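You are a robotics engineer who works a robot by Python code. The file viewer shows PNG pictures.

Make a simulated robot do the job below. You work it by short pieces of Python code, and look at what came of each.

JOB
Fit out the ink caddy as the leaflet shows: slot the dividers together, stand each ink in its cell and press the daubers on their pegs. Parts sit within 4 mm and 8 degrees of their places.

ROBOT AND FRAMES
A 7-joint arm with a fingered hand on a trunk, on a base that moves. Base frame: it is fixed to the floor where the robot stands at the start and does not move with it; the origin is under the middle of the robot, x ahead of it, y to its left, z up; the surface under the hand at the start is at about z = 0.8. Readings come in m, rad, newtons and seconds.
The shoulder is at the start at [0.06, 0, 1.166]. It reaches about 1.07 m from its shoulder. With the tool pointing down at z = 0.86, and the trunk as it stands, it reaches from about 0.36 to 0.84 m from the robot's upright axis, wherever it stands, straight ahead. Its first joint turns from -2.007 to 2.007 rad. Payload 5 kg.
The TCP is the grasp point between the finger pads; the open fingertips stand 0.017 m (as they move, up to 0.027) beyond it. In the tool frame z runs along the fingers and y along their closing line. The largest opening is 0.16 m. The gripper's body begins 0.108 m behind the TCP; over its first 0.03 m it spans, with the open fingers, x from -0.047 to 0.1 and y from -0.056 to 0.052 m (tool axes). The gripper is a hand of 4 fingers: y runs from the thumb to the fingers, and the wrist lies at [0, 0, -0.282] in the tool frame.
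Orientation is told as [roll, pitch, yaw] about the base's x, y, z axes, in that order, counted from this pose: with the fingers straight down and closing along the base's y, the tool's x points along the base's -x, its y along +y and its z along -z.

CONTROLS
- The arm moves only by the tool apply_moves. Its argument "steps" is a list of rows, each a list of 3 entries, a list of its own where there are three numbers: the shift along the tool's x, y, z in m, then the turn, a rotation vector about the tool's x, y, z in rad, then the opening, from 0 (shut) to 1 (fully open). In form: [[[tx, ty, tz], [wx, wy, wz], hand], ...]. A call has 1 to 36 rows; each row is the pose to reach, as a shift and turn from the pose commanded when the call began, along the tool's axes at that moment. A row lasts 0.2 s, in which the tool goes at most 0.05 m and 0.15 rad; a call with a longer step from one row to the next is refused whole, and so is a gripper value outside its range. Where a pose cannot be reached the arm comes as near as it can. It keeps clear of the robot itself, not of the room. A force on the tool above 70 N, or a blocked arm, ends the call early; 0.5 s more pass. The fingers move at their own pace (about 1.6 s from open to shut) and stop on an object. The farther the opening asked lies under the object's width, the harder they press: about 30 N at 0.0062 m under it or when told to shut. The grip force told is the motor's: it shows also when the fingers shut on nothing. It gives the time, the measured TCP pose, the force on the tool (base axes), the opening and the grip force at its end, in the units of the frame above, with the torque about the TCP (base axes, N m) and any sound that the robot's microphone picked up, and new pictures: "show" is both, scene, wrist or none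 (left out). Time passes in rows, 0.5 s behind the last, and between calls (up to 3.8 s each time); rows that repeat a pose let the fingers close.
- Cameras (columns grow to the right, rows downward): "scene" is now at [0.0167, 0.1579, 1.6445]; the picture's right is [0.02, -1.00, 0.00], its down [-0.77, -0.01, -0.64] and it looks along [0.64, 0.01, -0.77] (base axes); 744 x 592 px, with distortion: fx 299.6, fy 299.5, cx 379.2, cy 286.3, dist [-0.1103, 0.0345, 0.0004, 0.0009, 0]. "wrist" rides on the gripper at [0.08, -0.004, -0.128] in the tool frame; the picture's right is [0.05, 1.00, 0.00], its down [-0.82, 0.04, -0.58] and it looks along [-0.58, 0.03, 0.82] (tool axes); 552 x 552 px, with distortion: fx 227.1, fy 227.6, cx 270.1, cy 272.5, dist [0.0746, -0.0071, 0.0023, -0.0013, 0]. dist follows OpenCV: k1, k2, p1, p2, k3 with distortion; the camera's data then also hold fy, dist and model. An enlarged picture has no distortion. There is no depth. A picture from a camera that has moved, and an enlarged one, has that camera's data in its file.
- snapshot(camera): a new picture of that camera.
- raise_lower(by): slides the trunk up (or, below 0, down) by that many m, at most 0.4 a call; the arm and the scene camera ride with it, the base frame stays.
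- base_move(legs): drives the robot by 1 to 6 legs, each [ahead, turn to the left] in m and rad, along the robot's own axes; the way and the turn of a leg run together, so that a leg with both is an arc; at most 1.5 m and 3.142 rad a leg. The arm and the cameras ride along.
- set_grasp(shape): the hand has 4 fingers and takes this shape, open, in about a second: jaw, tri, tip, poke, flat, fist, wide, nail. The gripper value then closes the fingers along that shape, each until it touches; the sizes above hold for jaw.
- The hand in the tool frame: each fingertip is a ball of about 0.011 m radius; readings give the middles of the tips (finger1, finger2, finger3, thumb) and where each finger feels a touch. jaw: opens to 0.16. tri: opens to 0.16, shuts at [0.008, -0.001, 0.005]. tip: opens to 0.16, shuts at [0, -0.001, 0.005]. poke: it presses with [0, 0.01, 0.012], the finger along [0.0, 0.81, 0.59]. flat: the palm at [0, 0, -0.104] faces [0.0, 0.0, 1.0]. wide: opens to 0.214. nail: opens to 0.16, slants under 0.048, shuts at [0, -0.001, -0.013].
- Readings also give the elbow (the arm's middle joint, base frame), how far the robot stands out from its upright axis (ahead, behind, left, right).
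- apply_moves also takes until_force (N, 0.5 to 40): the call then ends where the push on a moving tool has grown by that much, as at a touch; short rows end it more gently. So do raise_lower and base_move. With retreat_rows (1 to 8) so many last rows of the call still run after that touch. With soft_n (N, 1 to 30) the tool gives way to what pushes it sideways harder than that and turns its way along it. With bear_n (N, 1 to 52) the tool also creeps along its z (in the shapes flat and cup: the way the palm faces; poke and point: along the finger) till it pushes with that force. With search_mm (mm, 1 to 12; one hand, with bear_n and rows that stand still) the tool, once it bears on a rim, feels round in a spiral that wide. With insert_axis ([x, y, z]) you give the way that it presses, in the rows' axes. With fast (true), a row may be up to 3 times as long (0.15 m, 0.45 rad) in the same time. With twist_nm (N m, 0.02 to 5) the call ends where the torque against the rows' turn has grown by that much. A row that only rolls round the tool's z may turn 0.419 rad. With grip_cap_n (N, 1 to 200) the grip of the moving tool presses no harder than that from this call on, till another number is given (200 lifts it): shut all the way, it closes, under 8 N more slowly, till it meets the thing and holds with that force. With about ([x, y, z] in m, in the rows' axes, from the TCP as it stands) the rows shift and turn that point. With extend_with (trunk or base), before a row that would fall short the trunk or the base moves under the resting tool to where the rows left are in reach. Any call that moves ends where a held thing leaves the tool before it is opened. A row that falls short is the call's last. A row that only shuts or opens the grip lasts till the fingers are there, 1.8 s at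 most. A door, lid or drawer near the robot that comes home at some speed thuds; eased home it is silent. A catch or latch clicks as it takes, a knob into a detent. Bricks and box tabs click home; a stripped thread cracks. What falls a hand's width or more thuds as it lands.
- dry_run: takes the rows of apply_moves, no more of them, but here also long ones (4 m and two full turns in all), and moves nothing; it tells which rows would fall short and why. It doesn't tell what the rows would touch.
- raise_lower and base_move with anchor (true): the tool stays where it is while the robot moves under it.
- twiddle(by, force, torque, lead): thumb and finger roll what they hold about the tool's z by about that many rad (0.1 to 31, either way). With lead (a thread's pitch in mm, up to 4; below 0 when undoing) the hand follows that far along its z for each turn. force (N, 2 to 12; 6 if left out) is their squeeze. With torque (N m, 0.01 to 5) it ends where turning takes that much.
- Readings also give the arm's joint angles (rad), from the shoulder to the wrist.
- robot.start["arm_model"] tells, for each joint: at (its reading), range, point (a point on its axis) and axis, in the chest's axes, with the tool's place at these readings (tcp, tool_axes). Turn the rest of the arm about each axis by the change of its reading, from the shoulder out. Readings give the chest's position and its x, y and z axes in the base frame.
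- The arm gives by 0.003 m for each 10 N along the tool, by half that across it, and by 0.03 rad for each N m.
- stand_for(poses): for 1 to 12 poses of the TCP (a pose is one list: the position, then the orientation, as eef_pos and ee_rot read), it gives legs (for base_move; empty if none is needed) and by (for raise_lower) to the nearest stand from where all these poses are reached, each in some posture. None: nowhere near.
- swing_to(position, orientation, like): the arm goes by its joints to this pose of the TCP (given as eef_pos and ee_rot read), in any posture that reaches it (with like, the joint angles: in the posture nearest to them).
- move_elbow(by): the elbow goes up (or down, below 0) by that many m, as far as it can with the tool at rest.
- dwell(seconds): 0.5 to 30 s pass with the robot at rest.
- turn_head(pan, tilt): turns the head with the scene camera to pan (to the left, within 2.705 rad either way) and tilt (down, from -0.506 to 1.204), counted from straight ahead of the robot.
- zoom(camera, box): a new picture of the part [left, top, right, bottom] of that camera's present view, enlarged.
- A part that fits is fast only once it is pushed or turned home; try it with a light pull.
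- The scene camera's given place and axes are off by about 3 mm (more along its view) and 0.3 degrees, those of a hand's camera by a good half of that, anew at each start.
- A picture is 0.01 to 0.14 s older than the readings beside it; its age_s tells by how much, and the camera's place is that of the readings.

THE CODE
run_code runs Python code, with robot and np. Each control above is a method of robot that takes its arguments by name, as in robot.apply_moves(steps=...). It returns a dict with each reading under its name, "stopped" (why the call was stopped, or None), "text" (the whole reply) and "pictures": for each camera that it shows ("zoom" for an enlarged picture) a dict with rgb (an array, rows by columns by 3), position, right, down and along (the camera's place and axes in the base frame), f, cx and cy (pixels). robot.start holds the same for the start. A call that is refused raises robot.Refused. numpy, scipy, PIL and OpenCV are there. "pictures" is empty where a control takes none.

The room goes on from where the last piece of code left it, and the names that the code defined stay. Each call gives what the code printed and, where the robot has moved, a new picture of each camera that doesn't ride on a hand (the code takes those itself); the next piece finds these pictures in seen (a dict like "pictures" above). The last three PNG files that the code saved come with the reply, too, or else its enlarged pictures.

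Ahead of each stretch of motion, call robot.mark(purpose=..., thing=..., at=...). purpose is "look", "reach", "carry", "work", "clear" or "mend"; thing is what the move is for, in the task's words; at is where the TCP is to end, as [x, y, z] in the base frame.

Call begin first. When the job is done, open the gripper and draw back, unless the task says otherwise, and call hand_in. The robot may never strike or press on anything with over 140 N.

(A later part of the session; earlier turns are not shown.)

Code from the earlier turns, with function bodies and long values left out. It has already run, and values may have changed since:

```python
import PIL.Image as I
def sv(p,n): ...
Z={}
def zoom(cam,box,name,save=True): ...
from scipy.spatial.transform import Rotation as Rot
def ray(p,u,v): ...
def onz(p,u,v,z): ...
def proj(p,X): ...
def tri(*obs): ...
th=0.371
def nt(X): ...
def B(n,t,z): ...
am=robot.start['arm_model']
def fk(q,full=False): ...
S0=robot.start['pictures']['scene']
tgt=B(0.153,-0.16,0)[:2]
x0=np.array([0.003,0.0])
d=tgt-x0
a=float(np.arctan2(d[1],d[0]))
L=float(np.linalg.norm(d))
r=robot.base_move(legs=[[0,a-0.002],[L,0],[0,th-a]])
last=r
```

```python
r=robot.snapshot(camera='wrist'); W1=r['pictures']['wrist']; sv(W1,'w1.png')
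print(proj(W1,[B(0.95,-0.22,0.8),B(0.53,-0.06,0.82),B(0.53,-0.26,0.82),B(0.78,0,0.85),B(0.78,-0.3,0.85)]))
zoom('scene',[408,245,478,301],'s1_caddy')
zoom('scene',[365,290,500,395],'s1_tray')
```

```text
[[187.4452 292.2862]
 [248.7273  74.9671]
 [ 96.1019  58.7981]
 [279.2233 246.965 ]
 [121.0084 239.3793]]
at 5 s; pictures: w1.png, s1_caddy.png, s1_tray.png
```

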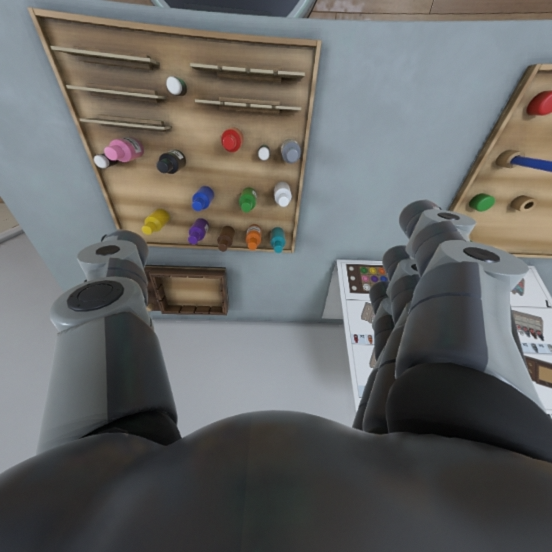

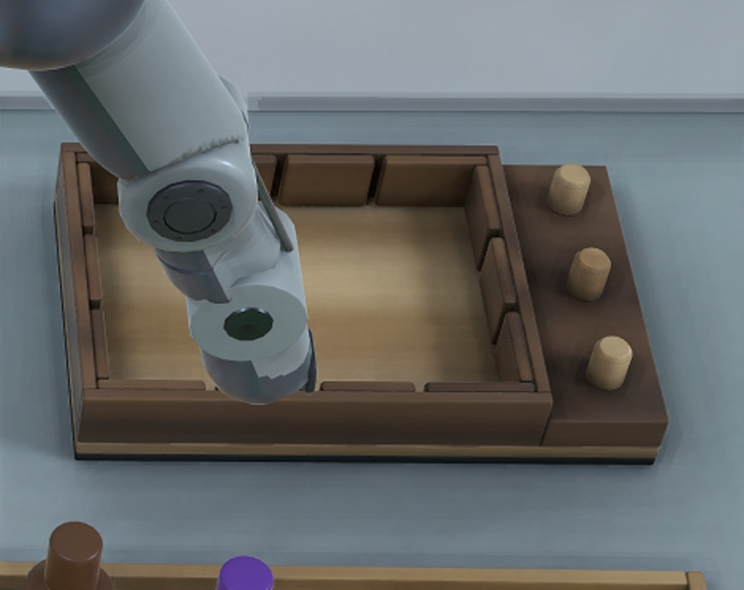

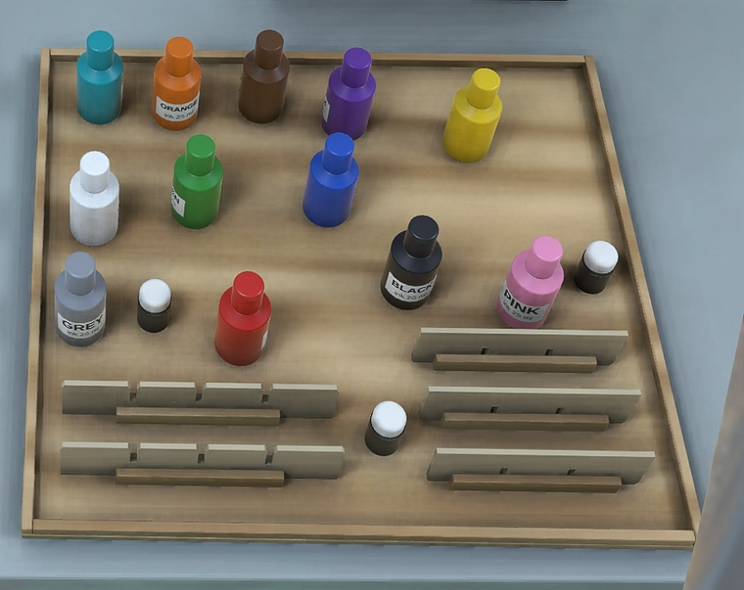

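```python
zoom('wrist',[185,45,312,172],'w1_long')
zoom('wrist',[45,35,195,185],'w1_short')
zoom('wrist',[140,235,236,331],'w1_caddy')
zoom('wrist',[135,110,310,285],'w1_bot',save=False)
zoom('scene',[370,335,440,391],'s1_long',save=False)
zoom('scene',[428,328,498,384],'s1_short',save=False)
zoom('scene',[370,290,440,346],'s1_b1',save=False)
zoom('scene',[420,292,490,348],'s1_b2',save=False)
```

```text
at 5 s; pictures: w1_long.png, w1_short.png, w1_caddy.png
```

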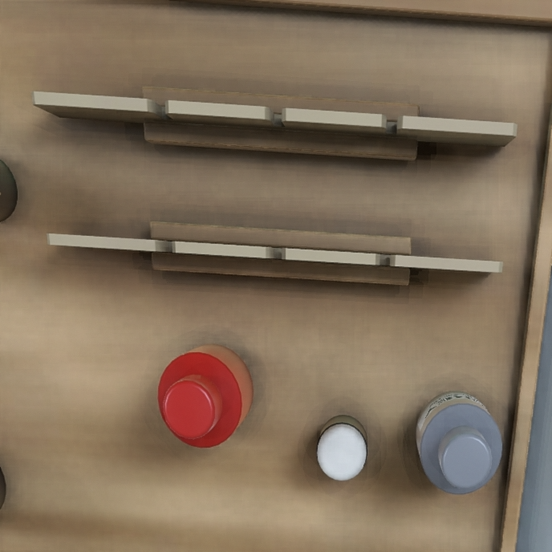

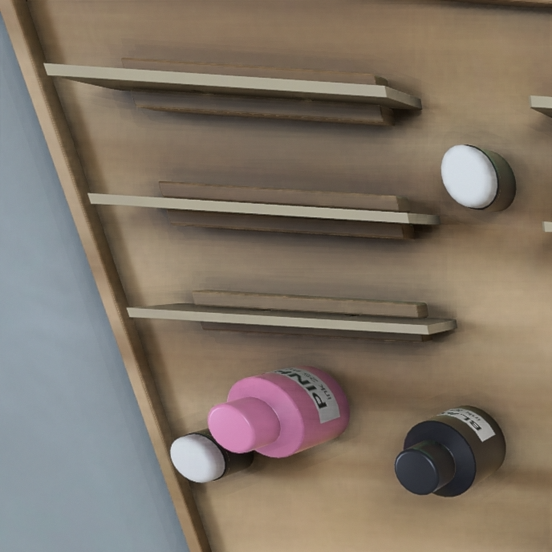

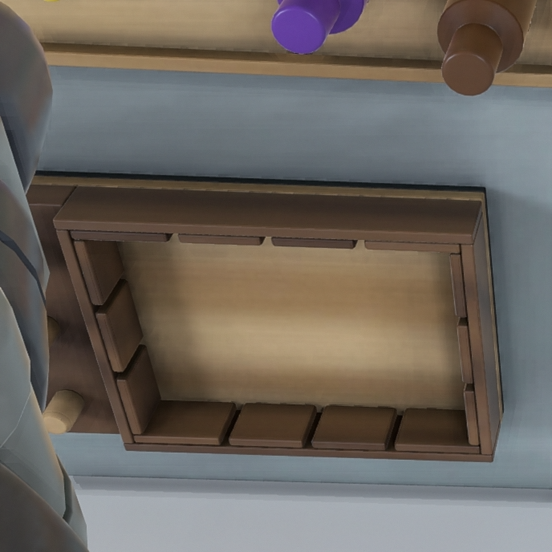

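```python
for k in ('s1_long','s1_short','w1_bot'): sv(Z[k],k+'.png')
```

```text
at 5 s; pictures: s1_long.png, s1_short.png, w1_bot.png
```

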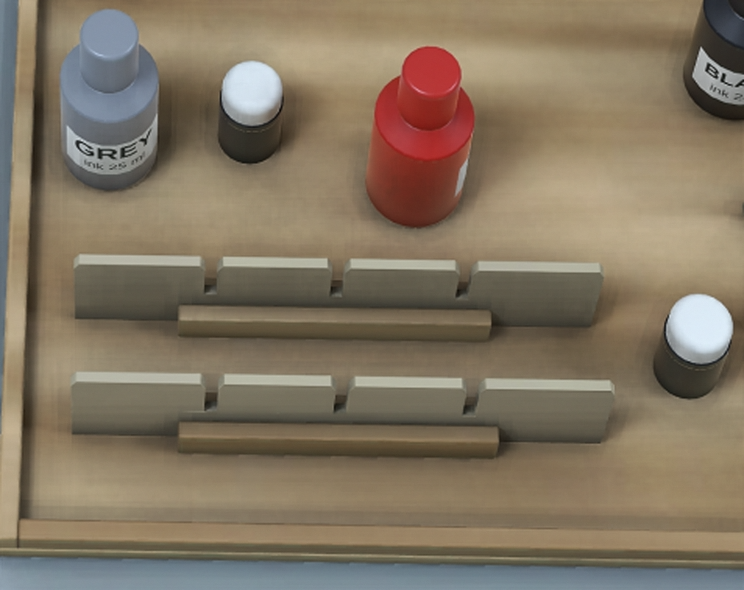

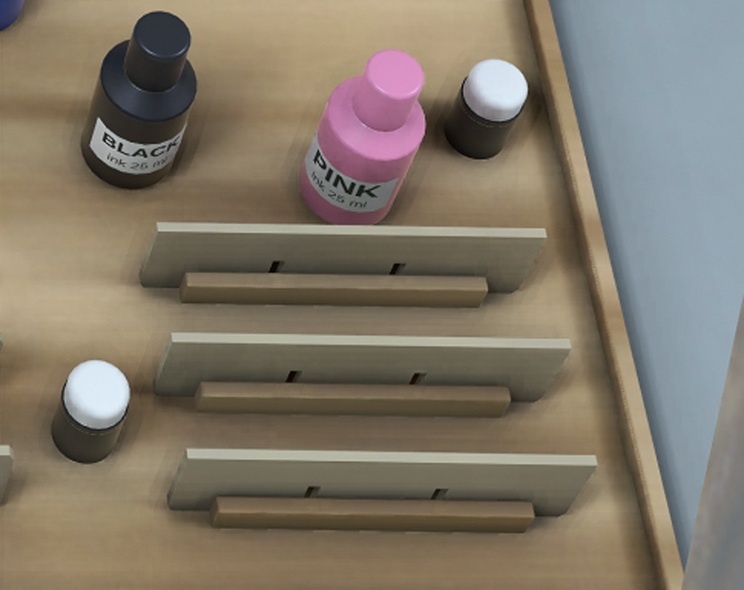

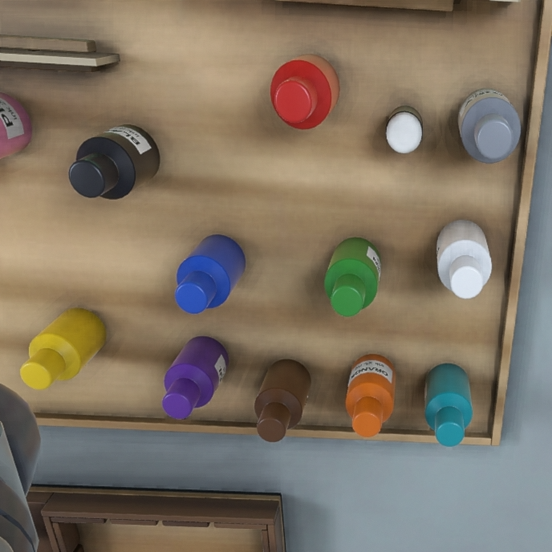

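```python
from scipy.optimize import least_squares
RT=Rot.from_euler('z',th).as_matrix()   # table frame -> base
OBS={}
def add(pic,d):
    for k,uv in d.items(): OBS[(pic,k)]=uv
add('s0_long',dict(red=(398,77),grey=(138,128),L1l=(202,398),L1r=(610,269),L2l=(169,314),L2r=(567,190)))
add('s0_short',dict(black=(112,114),pink=(301,91),S1l=(241,432),S1r=(549,336),S2l=(197,351),S2r=(497,259),S3l=(154,272),S3r=(449,184)))
add('s0_b1',dict(teal=(114,214),brown=(386,137),purple=(532,126),blue=(555,257),green=(342,324),red=(498,502),grey=(222,555)))
add('s0_b2',dict(yellow=(294,103),black=(286,340)))
add('w0_long',dict(red=(258,498),grey=(528,447),L1l=(483,145),L1r=(50,294),L2l=(505,253),L2r=(90,389)))
add('w0_b1',dict(red=(164,97),grey=(436,47),white=(451,214),green=(295,283),blue=(99,342),purple=(113,461),brown=(240,455),orange=(366,414),teal=(485,392)))
add('w0_short',dict(black=(360,480),pink=(184,502),S1l=(239,159),S2l=(286,250),S2r=(7,339),S3l=(326,334),S3r=(58,416)))
add('w0_caddy',dict(yellow=(94,140),purple=(272,123),brown=(400,117),orange=(528,74)))
add('w1_long',dict(red=(189,409),grey=(465,461),L1l=(514,129),L1r=(35,99),L2l=(500,267),L2r=(49,239)))
add('w1_short',dict(pink=(231,430),black=(417,471),S1l=(387,91),S1r=(45,70),S2l=(407,217),S2r=(89,199),S3l=(428,328),S3r=(128,313)))
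add('w1_bot',dict(red=(294,101),grey=(495,137),black=(86,179),blue=(191,298),green=(347,301),white=(467,283),yellow=(36,375),purple=(178,404),brown=(272,428),orange=(367,423),teal=(450,433)))
add('s1_long',dict(grey=(110,33),red=(431,70),L1l=(76,378),L1r=(611,385),L2l=(78,260),L2r=(600,268)))
add('s1_short',dict(black=(161,35),pink=(395,74),S1l=(187,454),S1r=(596,460),S2l=(172,337),S2r=(570,343),S3l=(157,227),S3r=(546,233)))
add('s1_tray',dict(teal=(100,41),orange=(179,48),brown=(269,41),purple=(357,58),yellow=(485,80),white=(95,163),green=(201,146),blue=(339,144)))
add('w0_caddy2',dict(cFL=(451,189),cBL=(521,357),cBR=(213,422),cFR=(112,267),pF=(81,313),pM=(117,367),pB=(151,418)))
add('w1_caddy',dict(cFL=(474,235),cBL=(493,461),cBR=(126,450),cFR=(54,222)))
add('s1_caddy',dict(cFL=(83,400),cBL=(61,143),cBR=(498,147),cFR=(552,402),pB=(572,176),pM=(593,260),pF=(613,349)))
COL='black brown grey white teal blue purple pink red orange yellow green'.split()
def campose(p):
    M=np.array([p['right'],p['down'],p['along']]).T
    U,_,V=np.linalg.svd(M); return RT.T@np.array(p['position']), RT.T@(U@V)
def corr(p,e,v=np.zeros(6)):
    o,M=campose(p)
    o2=o+M@e[:3]+v[:3]; M2=Rot.from_rotvec(v[3:]).as_matrix()@M@Rot.from_rotvec(e[3:]).as_matrix()
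    q=dict(p); q.update(position=o2,right=M2[:,0],down=M2[:,1],along=M2[:,2]); return q
def vname(pic): return pic.split('_')[0]
def BA(extra=None,verbose=True,sp=0.0007,sr=0.001):
    global PT,CE,VE
    names=sorted({k for _,k in OBS}); views=sorted({vname(p) for p,_ in OBS})
    x0=[]
    for k in names:
        ob=[(corr(Z[p],np.zeros(6)),*uv) for (p,kk),uv in OBS.items() if kk==k]
        x0+=list(tri(*ob)[0]) if len(ob)>1 else list(onz(*ob[0],0.82))
    x0=np.r_[x0,np.zeros(12+6*len(views))]; N=3*len(names)
    pics=sorted({p for p,_ in OBS}); idx={k:i for i,k in enumerate(names)}
    G={p:([idx[k] for (pp,k) in OBS if pp==p],np.array([uv for (pp,k),uv in OBS.items() if pp==p],float)) for p in pics}
    def res(x):
        P=x[:N].reshape(-1,3); ce={'s':x[N:N+6],'w':x[N+6:N+12]}; ve=x[N+12:].reshape(-1,6); out=[]
        for p in pics:
            q=corr(Z[p],ce[p[0]],ve[views.index(vname(p))]); out.append(((proj(q,P[G[p][0]])-G[p][1])/1.3).ravel())
        out+=[ce['s']/np.array([.003,.003,.005,.005,.005,.005]),ce['w']/np.array([.0017,.0017,.003,.003,.003,.003]),(ve/np.array([sp]*3+[sr]*3)).ravel()]
        if extra: out.append(np.array(extra({k:P[i] for k,i in idx.items()})))
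        return np.concatenate(out)
    s=least_squares(res,x0,loss='soft_l1',f_scale=2,x_scale=0.001)
    x=s.x; PT={k:x[3*i:3*i+3] for k,i in idx.items()}; CE={'s':x[N:N+6],'w':x[N+6:N+12]}; VE=dict(zip(views,x[N+12:].reshape(-1,6)))
    if verbose:
        print('cost',s.cost,'n',len(s.fun)); print({k:v*1000 for k,v in CE.items()})
        for k,v in VE.items(): print(k,v*1000)
        for (p,k),uv in OBS.items():
            e=proj(corr(Z[p],CE[p[0]],VE[vname(p)]),PT[k])[0]-uv
            if np.abs(e).max()>3: print('res',p,k,e)
def ex1(P):
    o=[]
    for grp in (COL,['L1l','L1r','L2l','L2r','S1l','S1r','S2l','S2r','S3l','S3r'],['cFL','cBL','cBR','cFR'],['pF','pM','pB']):
        z=np.array([P[k][2] for k in grp]); o+=list((z-z.mean())/0.0003)
    return o
BA(ex1)
for k,v in PT.items(): print(k,v)
```

```text
cost 28.191652300758186 n 293
{'s': array([-1.4606, -1.963 , -2.5524,  3.3678,  1.1136, -3.1031]), 'w': array([-0.0784, -0.9971,  0.1865,  0.1724,  0.5685, -0.1644])}
s0 [ 0.1496 -0.0367 -0.1489 -0.2763  0.3394  0.4613]
s1 [-0.1062  0.0584  0.2544  0.2706 -0.3474 -0.3941]
w0 [ 0.0468  0.2226  0.0247 -0.1109 -0.352   0.4823]
w1 [-0.0899 -0.2451 -0.1275  0.0185  0.3922 -0.4267]
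L1l [0.5257 0.0144 0.8382]
L1r [ 0.5259 -0.1341  0.8381]
L2l [0.5609 0.0145 0.8382]
L2r [ 0.561  -0.1341  0.8382]
S1l [ 0.5258 -0.1836  0.8382]
S1r [ 0.5257 -0.2989  0.8382]
S2l [ 0.561  -0.1839  0.8383]
S2r [ 0.5609 -0.2988  0.8382]
S3l [ 0.5961 -0.1839  0.8383]
S3r [ 0.5962 -0.299   0.8381]
black [ 0.6412 -0.185   0.8729]
blue [ 0.6969 -0.1431  0.8729]
brown [ 0.7723 -0.1071  0.8729]
cBL [ 0.9971 -0.1196  0.8273]
cBR [ 0.9984 -0.2823  0.8273]
cFL [ 0.8714 -0.12    0.8273]
cFR [ 0.8731 -0.2828  0.8273]
green [ 0.6939 -0.0626  0.8728]
grey [0.6146 0.0062 0.8729]
orange [ 0.7661 -0.0514  0.8729]
pB [ 0.977  -0.3054  0.8337]
pF [ 0.8921 -0.3057  0.8337]
pM [ 0.9346 -0.3058  0.8337]
pink [ 0.6293 -0.252   0.8727]
purple [ 0.7592 -0.1592  0.8729]
red [ 0.604  -0.0855  0.8729]
teal [ 0.7701 -0.0032  0.8729]
white [ 0.6816 -0.0009  0.8729]
yellow [ 0.7448 -0.2349  0.8729]
at 5 s; pictures: none, as the robot has not moved
```

```python
def C(name):
    p=Z[name]; return corr(p,CE[name[0]],VE.get(vname(name),np.zeros(6)))
def onp(p,u,v,ax,val):
    o,d=ray(p,u,v); return o+d*(val-o[ax])/d[ax]
s=C('s1_long')
print('L1 bottom',onp(s,74,434,0,0.5243),onp(s,601,442,0,0.5243))
print('L1 slots',[onp(s,u,v,0,0.5243) for u,v in [(205,392),(218,392),(334,395),(348,395),(464,397),(477,397),(211,411),(340,412)]])
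print('rail',onp(s,179,450,2,0.803),onp(s,179,435,0,0.517),onp(s,179,422,0,0.5235))
w=C('w1_long')
print('thick',onp(w,200,101,2,.8382),onp(w,200,116,2,.8382),onp(w,220,243,2,.8382),onp(w,220,255,2,.8382))
print('rail',[onp(w,u,v,2,.815) for u,v in [(151,222),(153,268),(411,238),(409,285)]])
print('red body',onp(w,158,397,2,.848),onp(w,242,401,2,.848),'cap',onp(w,164,408,2,.8729),onp(w,215,410,2,.8729))
w=C('w1_caddy')
print('grooves left wall',[onp(w,u,v,2,.8273) for u,v in [(467,318),(473,387)]])
print('grooves right wall',[onp(w,u,v,2,.8273) for u,v in [(96,308),(118,375)]])
print('grooves front',[onp(w,u,v,2,.8273) for u,v in [(174,236),(268,239),(361,242)]])
print('grooves back',[onp(w,u,v,2,.8273) for u,v in [(225,445),(308,448),(389,451)]])
print('inner corners',[onp(w,u,v,2,.8273) for u,v in [(68,230),(461,243),(479,452),(133,442)]])
print('inner ribs',[onp(w,u,v,2,.8273) for u,v in [(82,240),(450,254),(470,443),(141,436)]])
print('floor',tri((w,161,400),(C('s1_caddy'),464,206)), tri((w,464,409),(C('w0_caddy2'),485,318)))
s=C('s1_caddy')
print('front',[onp(s,u,v,0,.8724) for u,v in [(540,446),(540,457),(540,463),(667,422),(549,421)]])
def crop(name,box,out,k=3):
    im=I.fromarray(Z[name]['rgb']).crop(box); im=im.resize((im.width*k,im.height*k),I.BICUBIC); im.save(out)
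crop('w1_caddy',(40,190,270,470),'a.png'); crop('w1_caddy',(300,190,530,470),'b.png'); crop('s1_caddy',(400,130,690,470),'c.png')
```

```text
L1 bottom [0.5243 0.015  0.8029] [ 0.5243 -0.1356  0.8033]
L1 slots [array([ 0.5243, -0.0216,  0.8331]), array([ 0.5243, -0.0252,  0.8332]), array([ 0.5243, -0.0576,  0.8325]), array([ 0.5243, -0.0615,  0.8326]), array([ 0.5243, -0.0938,  0.8325]), array([ 0.5243, -0.0974,  0.8327]), array([ 0.5243, -0.0237,  0.8204]), array([ 0.5243, -0.06  ,  0.8211])]
rail [ 0.52  -0.015  0.803] [ 0.517  -0.0146  0.8206] [ 0.5235 -0.0148  0.8143]
thick [ 0.524  -0.0831  0.8382] [ 0.5275 -0.0833  0.8382] [ 0.5593 -0.0782  0.8382] [ 0.5625 -0.0783  0.8382]
rail [array([ 0.5545, -0.1045,  0.815 ]), array([ 0.5675, -0.1048,  0.815 ]), array([ 0.5545, -0.0148,  0.815 ]), array([ 0.568 , -0.0145,  0.815 ])]
red body [ 0.6037 -0.1     0.848 ] [ 0.6035 -0.071   0.848 ] cap [ 0.6041 -0.0938  0.8729] [ 0.6038 -0.0772  0.8729]
grooves left wall [array([ 0.9142, -0.1252,  0.8273]), array([ 0.9526, -0.1253,  0.8273])]
grooves right wall [array([ 0.9164, -0.2768,  0.8273]), array([ 0.9533, -0.2761,  0.8273])]
grooves front [array([ 0.8779, -0.2376,  0.8273]), array([ 0.8775, -0.2008,  0.8273]), array([ 0.8771, -0.1643,  0.8273])]
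grooves back [array([ 0.9931, -0.2379,  0.8273]), array([ 0.9931, -0.2013,  0.8273]), array([ 0.9932, -0.1654,  0.8273])]
inner corners [array([ 0.877 , -0.2786,  0.8273]), array([ 0.8757, -0.1248,  0.8273]), array([ 0.9918, -0.1253,  0.8273]), array([ 0.9933, -0.2783,  0.8273])]
inner ribs [array([ 0.8817, -0.2743,  0.8273]), array([ 0.8813, -0.1296,  0.8273]), array([ 0.9864, -0.1289,  0.8273]), array([ 0.9894, -0.274 ,  0.8273])]
floor (array([ 0.9875, -0.2723,  0.8064]), [0.1, 0.1]) (array([ 0.9754, -0.1318,  0.8171]), [0.8, 0.8])
front [array([ 0.8724, -0.2833,  0.8042]), array([ 0.8724, -0.2845,  0.7981]), array([ 0.8724, -0.2852,  0.7948]), array([ 0.8724, -0.3246,  0.8182]), array([ 0.8724, -0.2836,  0.8179])]
at 5 s; pictures: a.png, b.png, c.png
```

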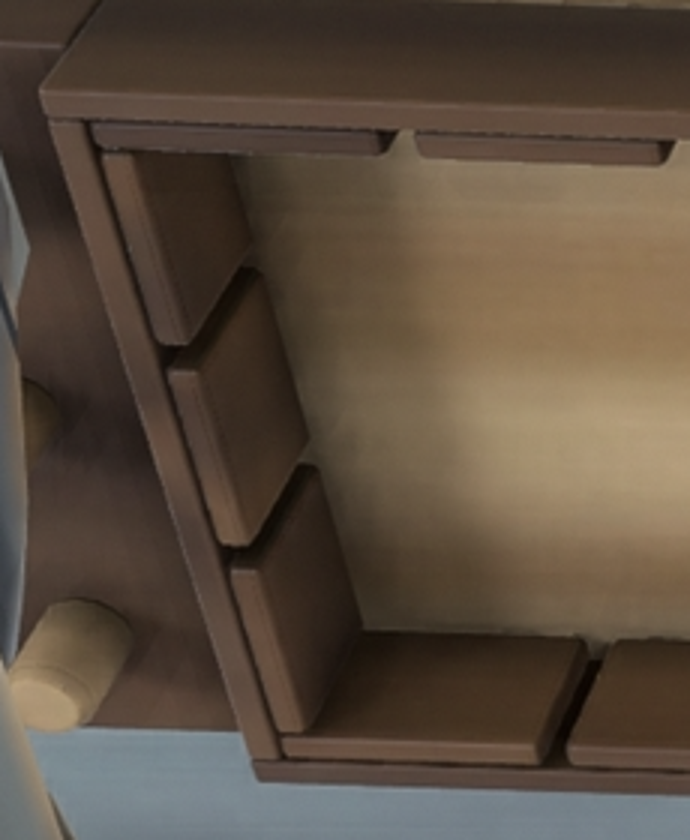

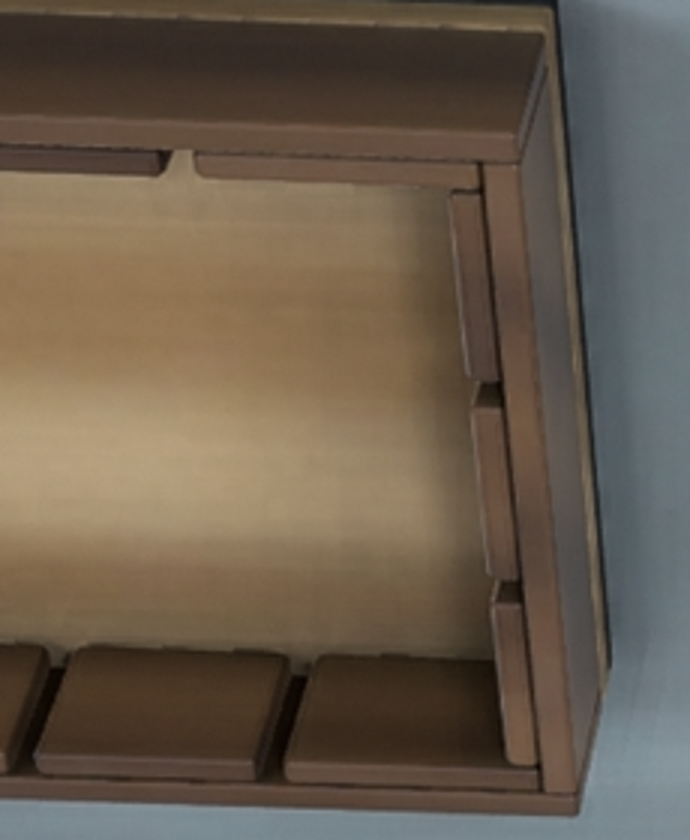

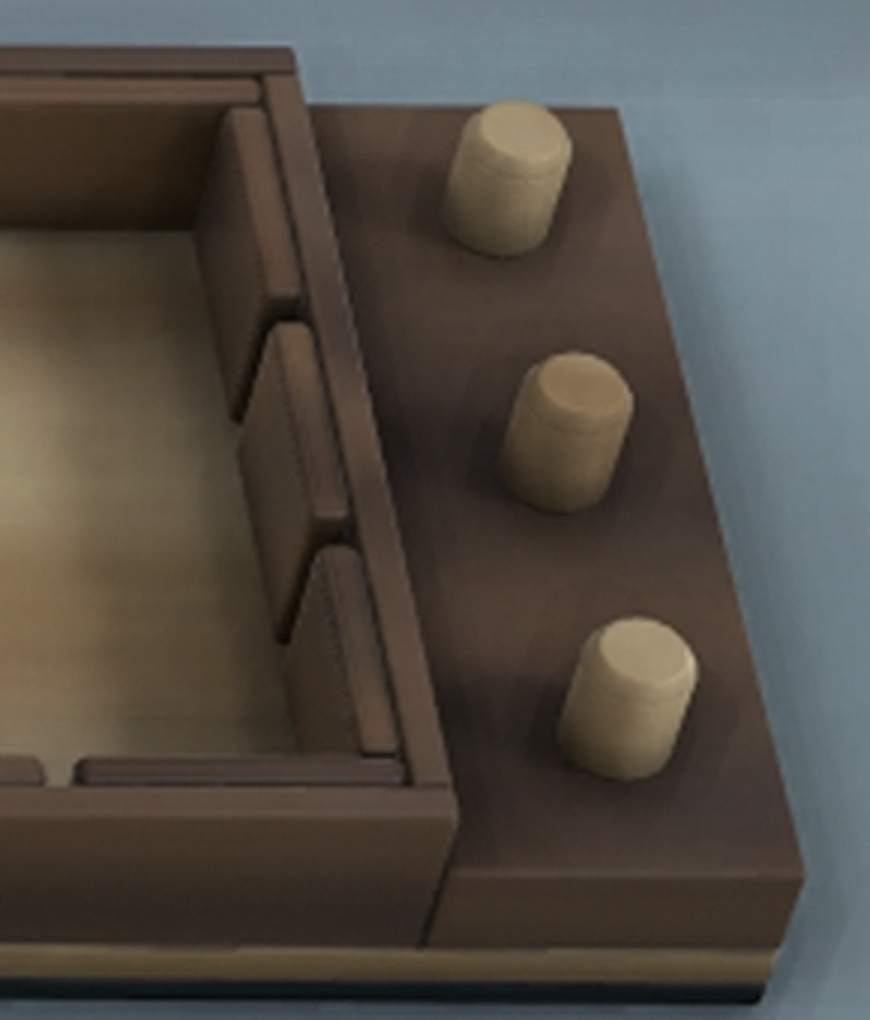

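```python
s=C('s1_caddy'); print('table back edge',onz(s,600,112,0.796),onz(s,600,93,0.796))
w=C('w1_caddy'); print('table back edge',onz(w,300,483,0.796),onz(w,300,497,0.796))
print('wall line',tri((s,600,93),(w,78,487)))
print('dA',tri((C('s1_long'),252,86),(C('w1_long'),342,454),(C('w0_long'),397,454),(C('s0_long'),252,149)))
print('dB',tri((C('s1_short'),97,386),(C('w1_short'),467,176),(C('w0_short'),327,190),(C('s0_short'),154,410)))
print('dC',tri((C('s1_short'),497,84),(C('w1_short'),195,459),(C('w0_short'),140,511),(C('s0_short'),369,88)))
s=C('s1_long'); print('dauber base',onz(s,249,162,0.803),onz(s,219,128,0.812),onz(s,282,128,0.812))
R0=np.diag([-1.,1,-1])
def Rt(yaw,lean_n=0,lean_t=0):
    # tool axes in table frame; lean_n>0: fingertips ahead of the wrist, lean_t>0: fingertips left of the wrist
    return Rot.from_rotvec([lean_t,-lean_n,0]).as_matrix()@Rot.from_euler('z',yaw).as_matrix()@R0
def meas(r):
    return RT.T@np.array(r['eef_pos']), RT.T@Rot.from_euler('xyz',r['ee_rot']).as_matrix()@R0
CMD=[*meas(last),1.0]
def rows_for(P,base=None):
    p0,Rr=(base or CMD)[:2]
    return [[[float(v) for v in Rr.T@(p-p0)],[float(v) for v in Rot.from_matrix(Rr.T@R).as_rotvec()],float(np.clip(g,0,1))] for p,R,g in P]
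from scipy.spatial.transform import Slerp
def path(wps,blend=0.03,v=0.046,w=0.14,acc=0.018,vend=None,start=None,gv=0.125):
    """wps: (pos,R,opening[,vmax]); corners rounded; rows with ramped speed"""
    st=start or CMD
    K=[(np.array(st[0],float),st[1],st[2],v)]+[(np.array(a[0],float),a[1],a[2],a[3] if len(a)>3 else v) for a in wps]
    pos=[];rot=[];g=[];vm=[]
    for a,b in zip(K[:-1],K[1:]):
        ang=Rot.from_matrix(a[1].T@b[1]).as_rotvec(); L=max(np.linalg.norm(b[0]-a[0]),np.linalg.norm(ang)*v/w,abs(b[2]-a[2])*v/gv,1e-3)
        n=max(2,int(L/0.001))
        for u in np.arange(n)/n:
            pos.append(a[0]+(b[0]-a[0])*u); rot.append((Rot.from_matrix(a[1])*Rot.from_rotvec(ang*u)).as_quat()); g.append(a[2]+(b[2]-a[2])*u); vm.append(b[3])
    pos.append(K[-1][0]);rot.append(Rot.from_matrix(K[-1][1]).as_quat());g.append(K[-1][2]);vm.append(K[-1][3])
    pos=np.array(pos);rot=np.array(rot);g=np.array(g);vm=np.array(vm);N=len(pos)
    for i in range(1,N):
        if rot[i]@rot[i-1]<0: rot[i]*=-1
    h=int(blend/0.001); p2=pos.copy();r2=rot.copy()
    for i in range(N):
        k=min(h,i,N-1-i)
        if k>0: p2[i]=pos[i-k:i+k+1].mean(0); r2[i]=rot[i-k:i+k+1].mean(0)
    s=np.arange(N)*0.001
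    sp=vm.copy(); sp[0]=0.008; sp[-1]=min(sp[-1],vend or 0.005)
    for i in range(1,N): sp[i]=min(sp[i],np.sqrt(sp[i-1]**2+2*acc*0.001))
    for i in range(N-2,-1,-1): sp[i]=min(sp[i],np.sqrt(sp[i+1]**2+2*acc*0.001))
    T=np.r_[0,np.cumsum(0.001/(0.5*(sp[1:]+sp[:-1])))]; n=int(np.ceil(T[-1]))
    out=[]
    for tt in np.arange(1,n+1)/n*T[-1]:
        f=np.interp(tt,T,np.arange(N)); i=min(int(f),N-2); u=f-i
        out.append((p2[i]*(1-u)+p2[i+1]*u,Rot.from_quat(r2[i]*(1-u)+r2[i+1]*u).as_matrix(),g[i]*(1-u)+g[i+1]*u))
    return out
LOG=[]
def show(r):
    p,R=meas(r); e=Rot.from_matrix(R@CMD[1].T).as_rotvec()
    print(f"t={r['time']} stop={r['stopped']} pos={p} d_cmd(mm)={(p-CMD[0])*1000} drot(mrad)={e*1000} F={RT.T@np.array(r['force'])} T={RT.T@np.array(r['ft_torque'])} w={r['width']} gf={r['finger_force']}")
    known=('time','eef_pos','ee_rot','force:','ft_torque','width','finger_force','shape','elbow','robot x','stands','chest','head')
    print('   ',' | '.join(l for l in r['text'].split('\n') if not l.startswith(known)))
def run(P,quiet=False,**kw):
    global CMD,last
    r=robot.apply_moves(steps=rows_for(P),**kw); last=r
    if r['stopped'] or any(k in kw for k in ('bear_n','soft_n')): CMD=[*meas(r),P[-1][2]]
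    else: CMD=[P[-1][0].copy(),P[-1][1].copy(),P[-1][2]]
    LOG.append((CMD,meas(r),r['joint angles']))
    if not quiet: show(r)
    return r
def dry(P):
    r=robot.dry_run(steps=rows_for(P)); print(r['text'])
def mark(purpose,thing,p): robot.mark(purpose=purpose,thing=thing,at=[round(float(v),4) for v in RT@np.array(p)])
Y=-np.pi/2
P=path([((0.526,-0.06,0.885),Rt(Y),0.08)]); print(len(P)); dry(P)
dry([(np.array(p),R,0.08) for p,R in [((0.526,-0.06,0.885),Rt(Y)),((0.526,-0.06,0.835),Rt(Y)),((0.526,-0.06,0.93),Rt(Y)),((0.953,-0.2,0.93),Rt(Y)),((0.953,-0.2,0.836),Rt(Y))]])
```

```text
table back edge [ 1.0498 -0.3362  0.796 ] [ 1.0605 -0.338   0.796 ]
table back edge [ 1.0498 -0.2214  0.796 ] [ 1.0598 -0.2228  0.796 ]
wall line (array([ 1.0881, -0.3486,  0.7692]), [0.3, 0.3])
dA (array([ 0.6209, -0.0365,  0.8318]), [0.3, 0.6, 1.1, 0.8])
dB (array([ 0.5474, -0.1617,  0.8332]), [0.5, 0.1, 0.2, 0.4])
dC (array([ 0.6498, -0.296 ,  0.8322]), [0.5, 0.4, 0.3, 0.2])
dauber base [ 0.6111 -0.0363  0.803 ] [ 0.6177 -0.027   0.812 ] [ 0.618  -0.0461  0.812 ]
14
every row is in reach
fingertips at the last pose, as now bent (base frame): [[0.585, 0.194, 0.879], [0.596, 0.167, 0.879], [0.607, 0.139, 0.879], [0.426, 0.101, 0.881]]
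every row is in reach
fingertips at the last pose, as now bent (base frame): [[1.034, 0.218, 0.831], [1.045, 0.191, 0.831], [1.056, 0.163, 0.831], [0.875, 0.125, 0.833]]
at 5 s; pictures: scene
```

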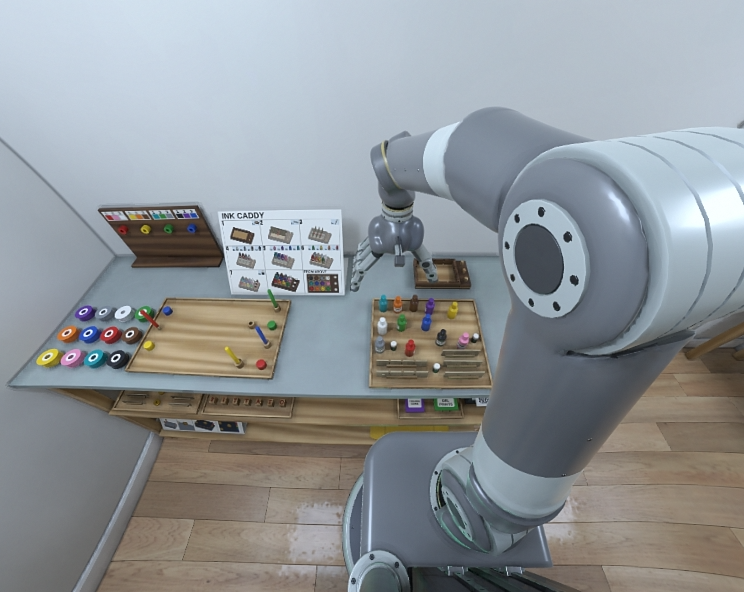

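```python
mark('reach','long divider',(0.526,-0.06,0.875))
P=path([((0.53,-0.058,0.94),Rt(Y),0.085),((0.526,-0.06,0.875),Rt(Y),0.085)])
r=run(P)
def snap(cam,name):
    p=robot.snapshot(camera=cam)['pictures'][cam]; Z[name]=p; sv(p,name+'.png'); return p
snap('wrist','w2_full')
s=snap('scene','s2_full')
u=proj(C('s2_full'),[0.526,-0.06,0.88])[0]; print(u)
zoom('scene',[int(u[0]-55),int(u[1]-55),int(u[0]+55),int(u[1]+33)],'s2_hand')
```

```text
t=8.6 stop=None pos=[ 0.5289 -0.0607  0.8769] d_cmd(mm)=[ 2.8853 -0.674   1.9   ] drot(mrad)=[-2.     -0.0038  3.7963] F=[ 0.611   0.1915 -0.5   ] T=[-0.0171  0.0388 -0.01  ] w=0.0142 gf=0.1
    fingertips: [[0.0301, 0.0149, 0.0053], [-0.0003, 0.015, 0.0061], [-0.03, 0.0145, 0.0062], [-0.0001, -0.018, 0.0026]] | joint angles: [-0.487, 0.349, -0.204, 2.468, 0.103, 0.393, -0.002] | joints allow a turn about the tool's z of: [4.712, -4.014] | trunk travel left (down, up): [-0.775, 0.215]
[403.3675 365.2297]
at 9 s; pictures: scene, w2_full.png, s2_full.png, s2_hand.png
```

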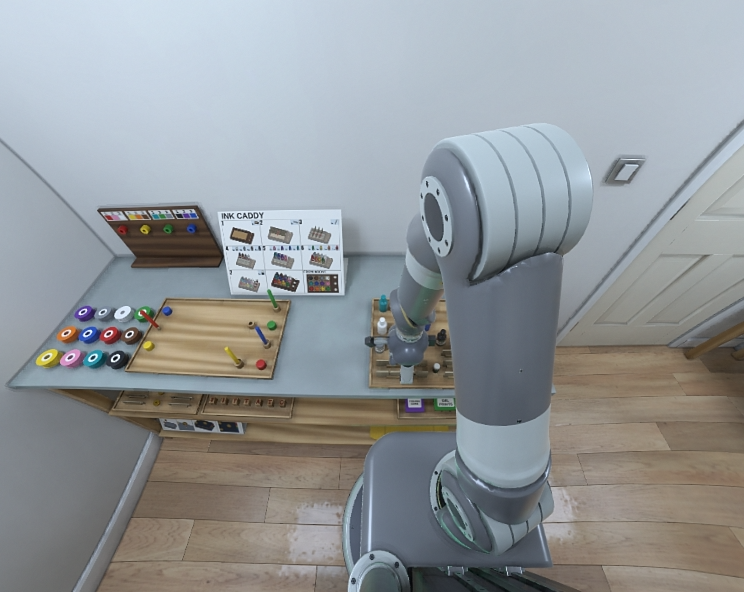

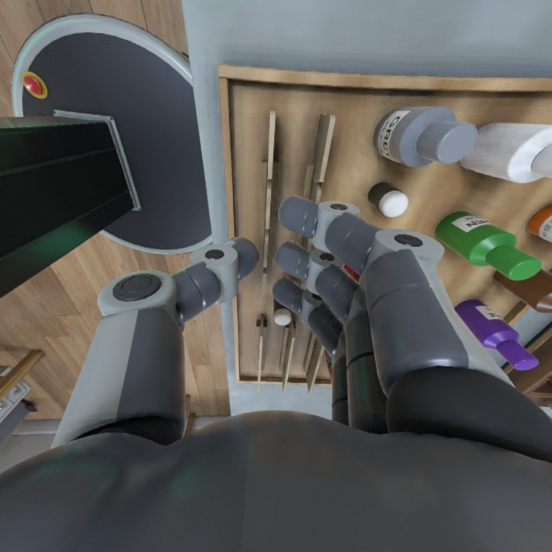

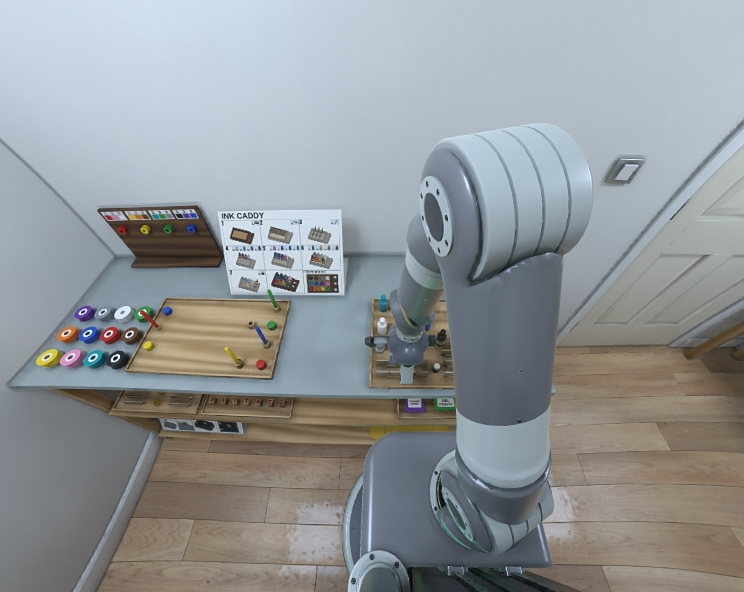

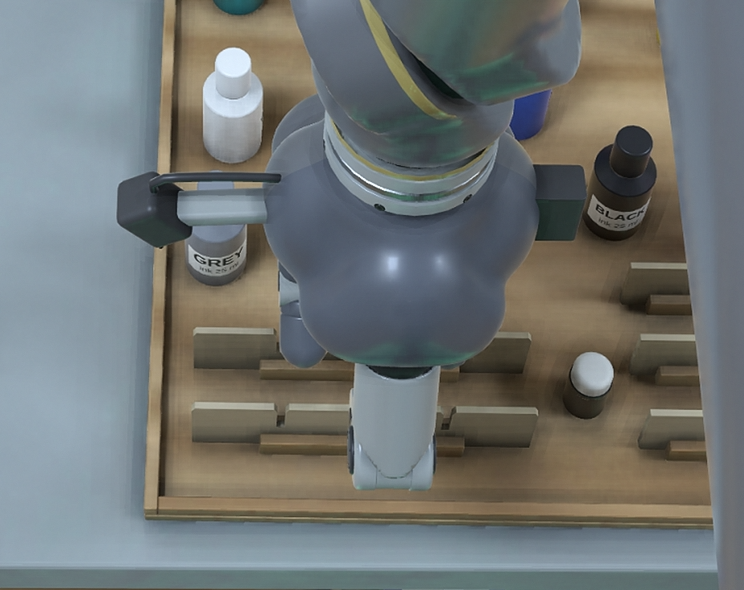

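```python
zoom('wrist',[170,170,380,380],'w2_f')
def tool_cam(name,r=None):
    p,R=meas(r or last); c=corr(Z[name],CE['w']); q=dict(c)
    q.update(position=R.T@(c['position']-p),right=R.T@c['right'],down=R.T@c['down'],along=R.T@c['along']); return q
q=tool_cam('w2_full'); print({k:v for k,v in q.items() if k!='rgb'})
for n,uv,x in [('f1 DIP',(339,207),0.0425),('f1 PIP',(408,240),0.0435),('f2 DIP',(326,257),0.0125),('th DIP',(214,255),0.0135),('th PIP',(137,287),0.0155),('f1 tip',(295,213),0.03),('f2 tip',(291,258),0),('th tip',(243,254),0)]:
    print(n,onp(q,*uv,0,x))
q=tool_cam('w2_f'); print(proj(q,last['fingertips']))
```

```text
{'position': array([ 0.0795, -0.0053, -0.1279]), 'right': array([0.0522, 0.9986, 0.0003]), 'down': array([-0.816 ,  0.0428, -0.5764]), 'along': array([-0.5757,  0.0298,  0.8171]), 'f': 227.1, 'cx': 270.1, 'cy': 272.5, 'fy': 227.6, 'dist': array([ 0.0746, -0.0071,  0.0023, -0.0013,  0.    ]), 'model': 'radial', 'age_s': 0.013}
f1 DIP [ 0.0425  0.0306 -0.0168]
f1 PIP [ 0.0435  0.0463 -0.0527]
f2 DIP [ 0.0125  0.0306 -0.0148]
th DIP [ 0.0135 -0.0328 -0.0198]
th PIP [ 0.0155 -0.0579 -0.0516]
f1 tip [0.03   0.0124 0.0061]
f2 tip [0.     0.0129 0.003 ]
th tip [ 0.     -0.0196  0.0053]
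[[340.5017 113.9235]
 [325.7049 226.6662]
 [312.3154 315.4976]
 [196.0808 227.2872]]
at 9 s; pictures: w2_f.png
```

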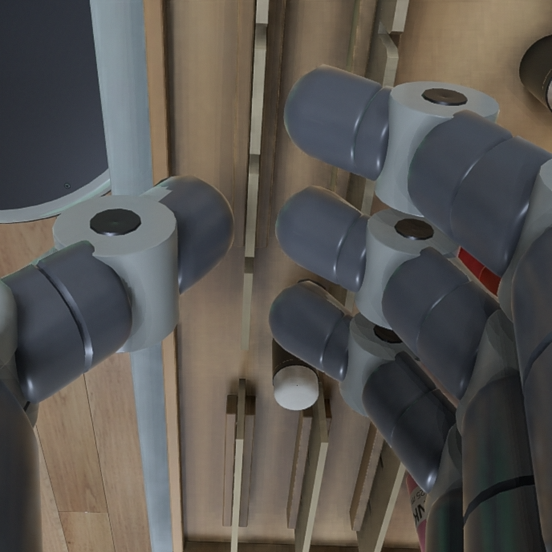

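```python
r=robot.snapshot(camera='wrist'); print(r.keys()); print(r['text'])
print(campose(r['pictures']['wrist'])[0],campose(Z['w2_full'])[0],campose(Z['w2_f'])[0])
o,M=campose(r['pictures']['wrist']); p,R=meas(last); print(R.T@(o-p), R.T@M)
q=fk(last['joint angles']); ch=np.array(last['chest position']); A=np.array(last['chest axes']).T; print('fk',RT.T@(ch+A@q[0]), Rot.from_matrix(RT.T@A@q[1]@CMD[1].T).as_rotvec())
zoom('wrist',[225,100,345,220],'w2_a'); zoom('wrist',[215,225,335,345],'w2_b')
```

```text
dict_keys(['stopped', 'text', 'taken', 'pictures'])
taken
[0.5234 0.0184 1.0054] [0.5234 0.0184 1.0054] [0.5234 0.0184 1.0054]
[ 0.0788 -0.0052 -0.1287] [[ 0.0517 -0.8159 -0.5758]
 [ 0.9987  0.0427  0.0292]
 [ 0.0007 -0.5766  0.817 ]]
fk [ 0.5274 -0.0608  0.8763] [-0.0028  0.0012  0.004 ]
at 9 s; pictures: w2_a.png, w2_b.png
```

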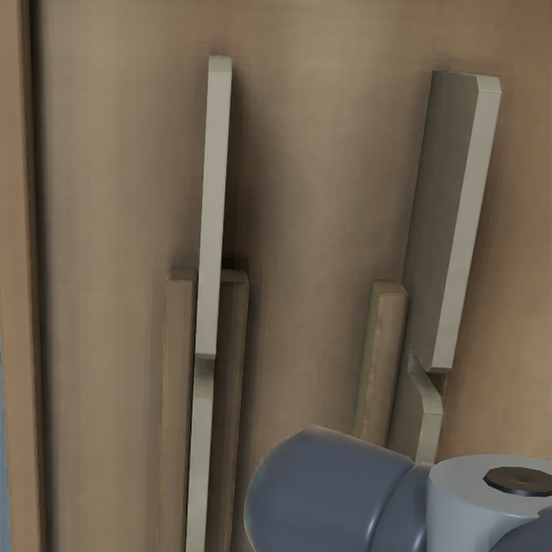

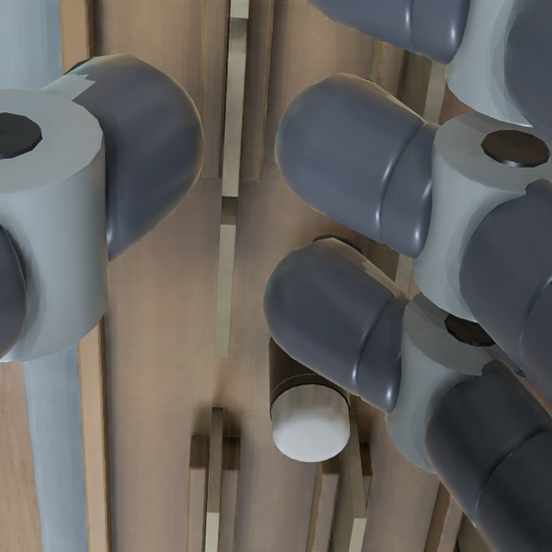

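```python
M0=np.array([[0.0510,-0.8160,-0.5758],[0.9987,0.0424,0.0285],[0.0011,-0.5765,0.8171]]); U,_,V=np.linalg.svd(M0); M0=U@V
o0=np.array([0.08,-0.004,-0.128])
def camt(): return o0+M0@CE['w'][:3], M0@Rot.from_rotvec(CE['w'][3:]).as_matrix()
def TC(name):
    o,M=camt(); q=dict(Z[name]); q.update(position=o,right=M[:,0],down=M[:,1],along=M[:,2]); return q
def toolpose(name):
    c=C(name); Mw=np.array([c['right'],c['down'],c['along']]).T; o,M=camt(); R=Mw@M.T; return c['position']-R@o,R
p,R=toolpose('w2_a'); print(p,Rot.from_matrix(R@CMD[1].T).as_rotvec())
for nm,uvs in (('w2_a',[(208,72),(231,72),(196,350),(216,350),(478,92),(500,92)]),('w2_b',[(223,192),(238,192),(217,355),(228,355)])):
    print([onz(C(nm),*uv,0.8382) for uv in uvs]); print([onp(TC(nm),*uv,2,p[2]-0.8382) for uv in uvs])
q=TC('w2_b'); print('gap edges',onp(q,203,140,0,0),onp(q,276,143,0,0),onp(q,264,300,0,-0.03), onp(TC('w2_a'),245,512,0,0.03))
```

```text
[ 0.5278 -0.0618  0.8776] [-0.0021 -0.0004  0.0045]
[array([0.5234, 0.0153, 0.8382]), array([0.5265, 0.0155, 0.8382]), array([ 0.5236, -0.0193,  0.8382]), array([ 0.5266, -0.0191,  0.8382]), array([0.5592, 0.0151, 0.8382]), array([0.5621, 0.0153, 0.8382])]
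[array([ 0.0773, -0.004 ,  0.0394]), array([ 0.0774, -0.001 ,  0.0394]), array([ 0.0426, -0.004 ,  0.0394]), array([ 0.0428, -0.001 ,  0.0394]), array([0.0769, 0.0318, 0.0394]), array([0.0771, 0.0347, 0.0394])]
[array([ 0.5237, -0.0925,  0.8382]), array([ 0.5265, -0.0924,  0.8382]), array([ 0.524 , -0.1344,  0.8382]), array([ 0.5264, -0.1343,  0.8382])]
[array([-0.0305, -0.0043,  0.0394]), array([-0.0304, -0.0014,  0.0394]), array([-0.0724, -0.0041,  0.0394]), array([-0.0722, -0.0018,  0.0394])]
gap edges [ 0.     -0.0075  0.0073] [0.     0.0033 0.0074] [-0.03    0.0033  0.007 ] [0.03   0.0034 0.0072]
at 9 s; pictures: none, as the robot has not moved
```

```python
RL=Rt(Y,0.09)
g=np.array([0.5248,-0.0578,0.8345])
mark('reach','long divider',g)
P=path([(g+[0,0,0.022],RL,0.064),(g,RL,0.064,0.012)],blend=0.008)
r=run(P,until_force=5)
zoom('wrist',[170,90,390,380],'w3_f')
q=TC('w3_f'); p,R=toolpose('w3_f'); print(p,Rot.from_matrix(R@CMD[1].T).as_rotvec())
```

```text
t=10.9 stop=stopped in row 4: the force on the tool changed by as much as was asked; the commanded pose now lies on the row's line, as far along as the tool got pos=[ 0.5242 -0.0592  0.8394] d_cmd(mm)=[0. 0. 0.] drot(mrad)=[0. 0. 0.] F=[-1.5325  1.0254  1.2   ] T=[ 0.0192 -0.0611  0.02  ] w=0.0097 gf=0.0
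    fingertips: [[0.0301, 0.0149, 0.0053], [0.0004, 0.016, 0.0076], [-0.03, 0.0145, 0.0062], [0.0001, -0.0172, 0.0042]] | touch: [[0.0298, 0.0371, -0.0005], [-0.0028, 0.0376, 0.0008], [-0.0297, 0.0376, 0.0008], -] | joint angles: [-0.454, 0.438, -0.129, 2.531, 0.22, 0.112, 0.065] | joints allow a turn about the tool's z of: [4.189, -4.363] | trunk travel left (down, up): [-0.775, 0.215] | stopped in row 4: the force on the tool changed by as much as was asked; the commanded pose now lies on the row's line, as far along as the tool got
[ 0.5248 -0.0586  0.8401] [-0.002   0.0001  0.0002]
at 11 s; pictures: scene, w3_f.png
```

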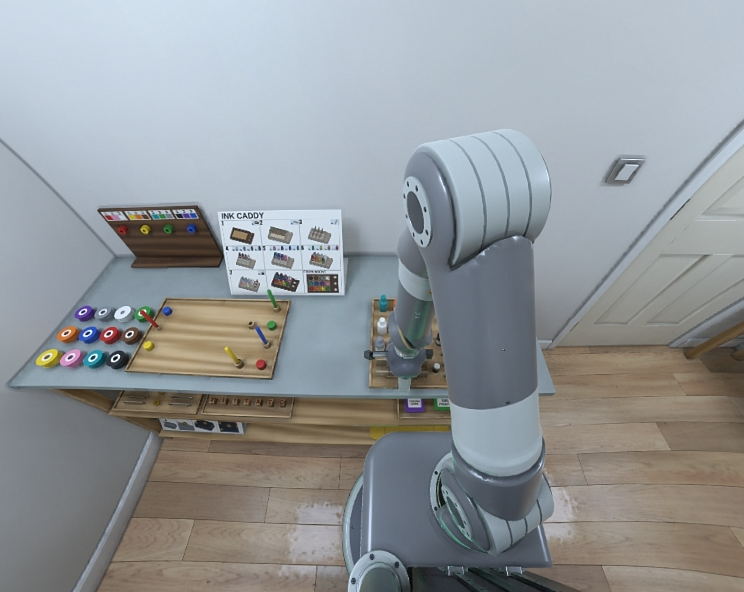

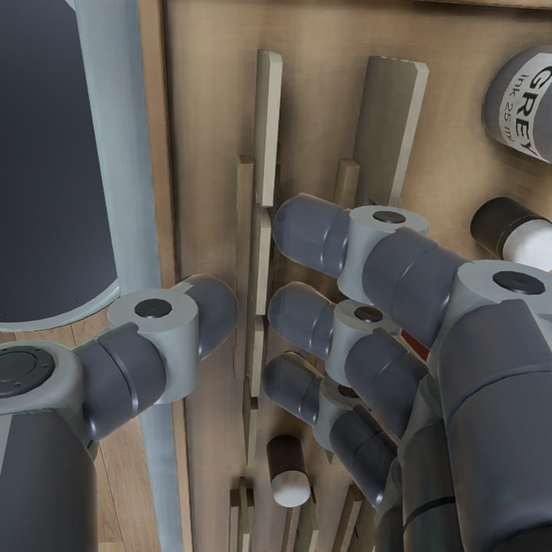

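```python
zoom('wrist',[225,100,345,220],'w3_a'); zoom('wrist',[215,185,335,305],'w3_b'); zoom('wrist',[215,250,335,370],'w3_c')
```

```text
at 11 s; pictures: w3_a.png, w3_b.png, w3_c.png
```

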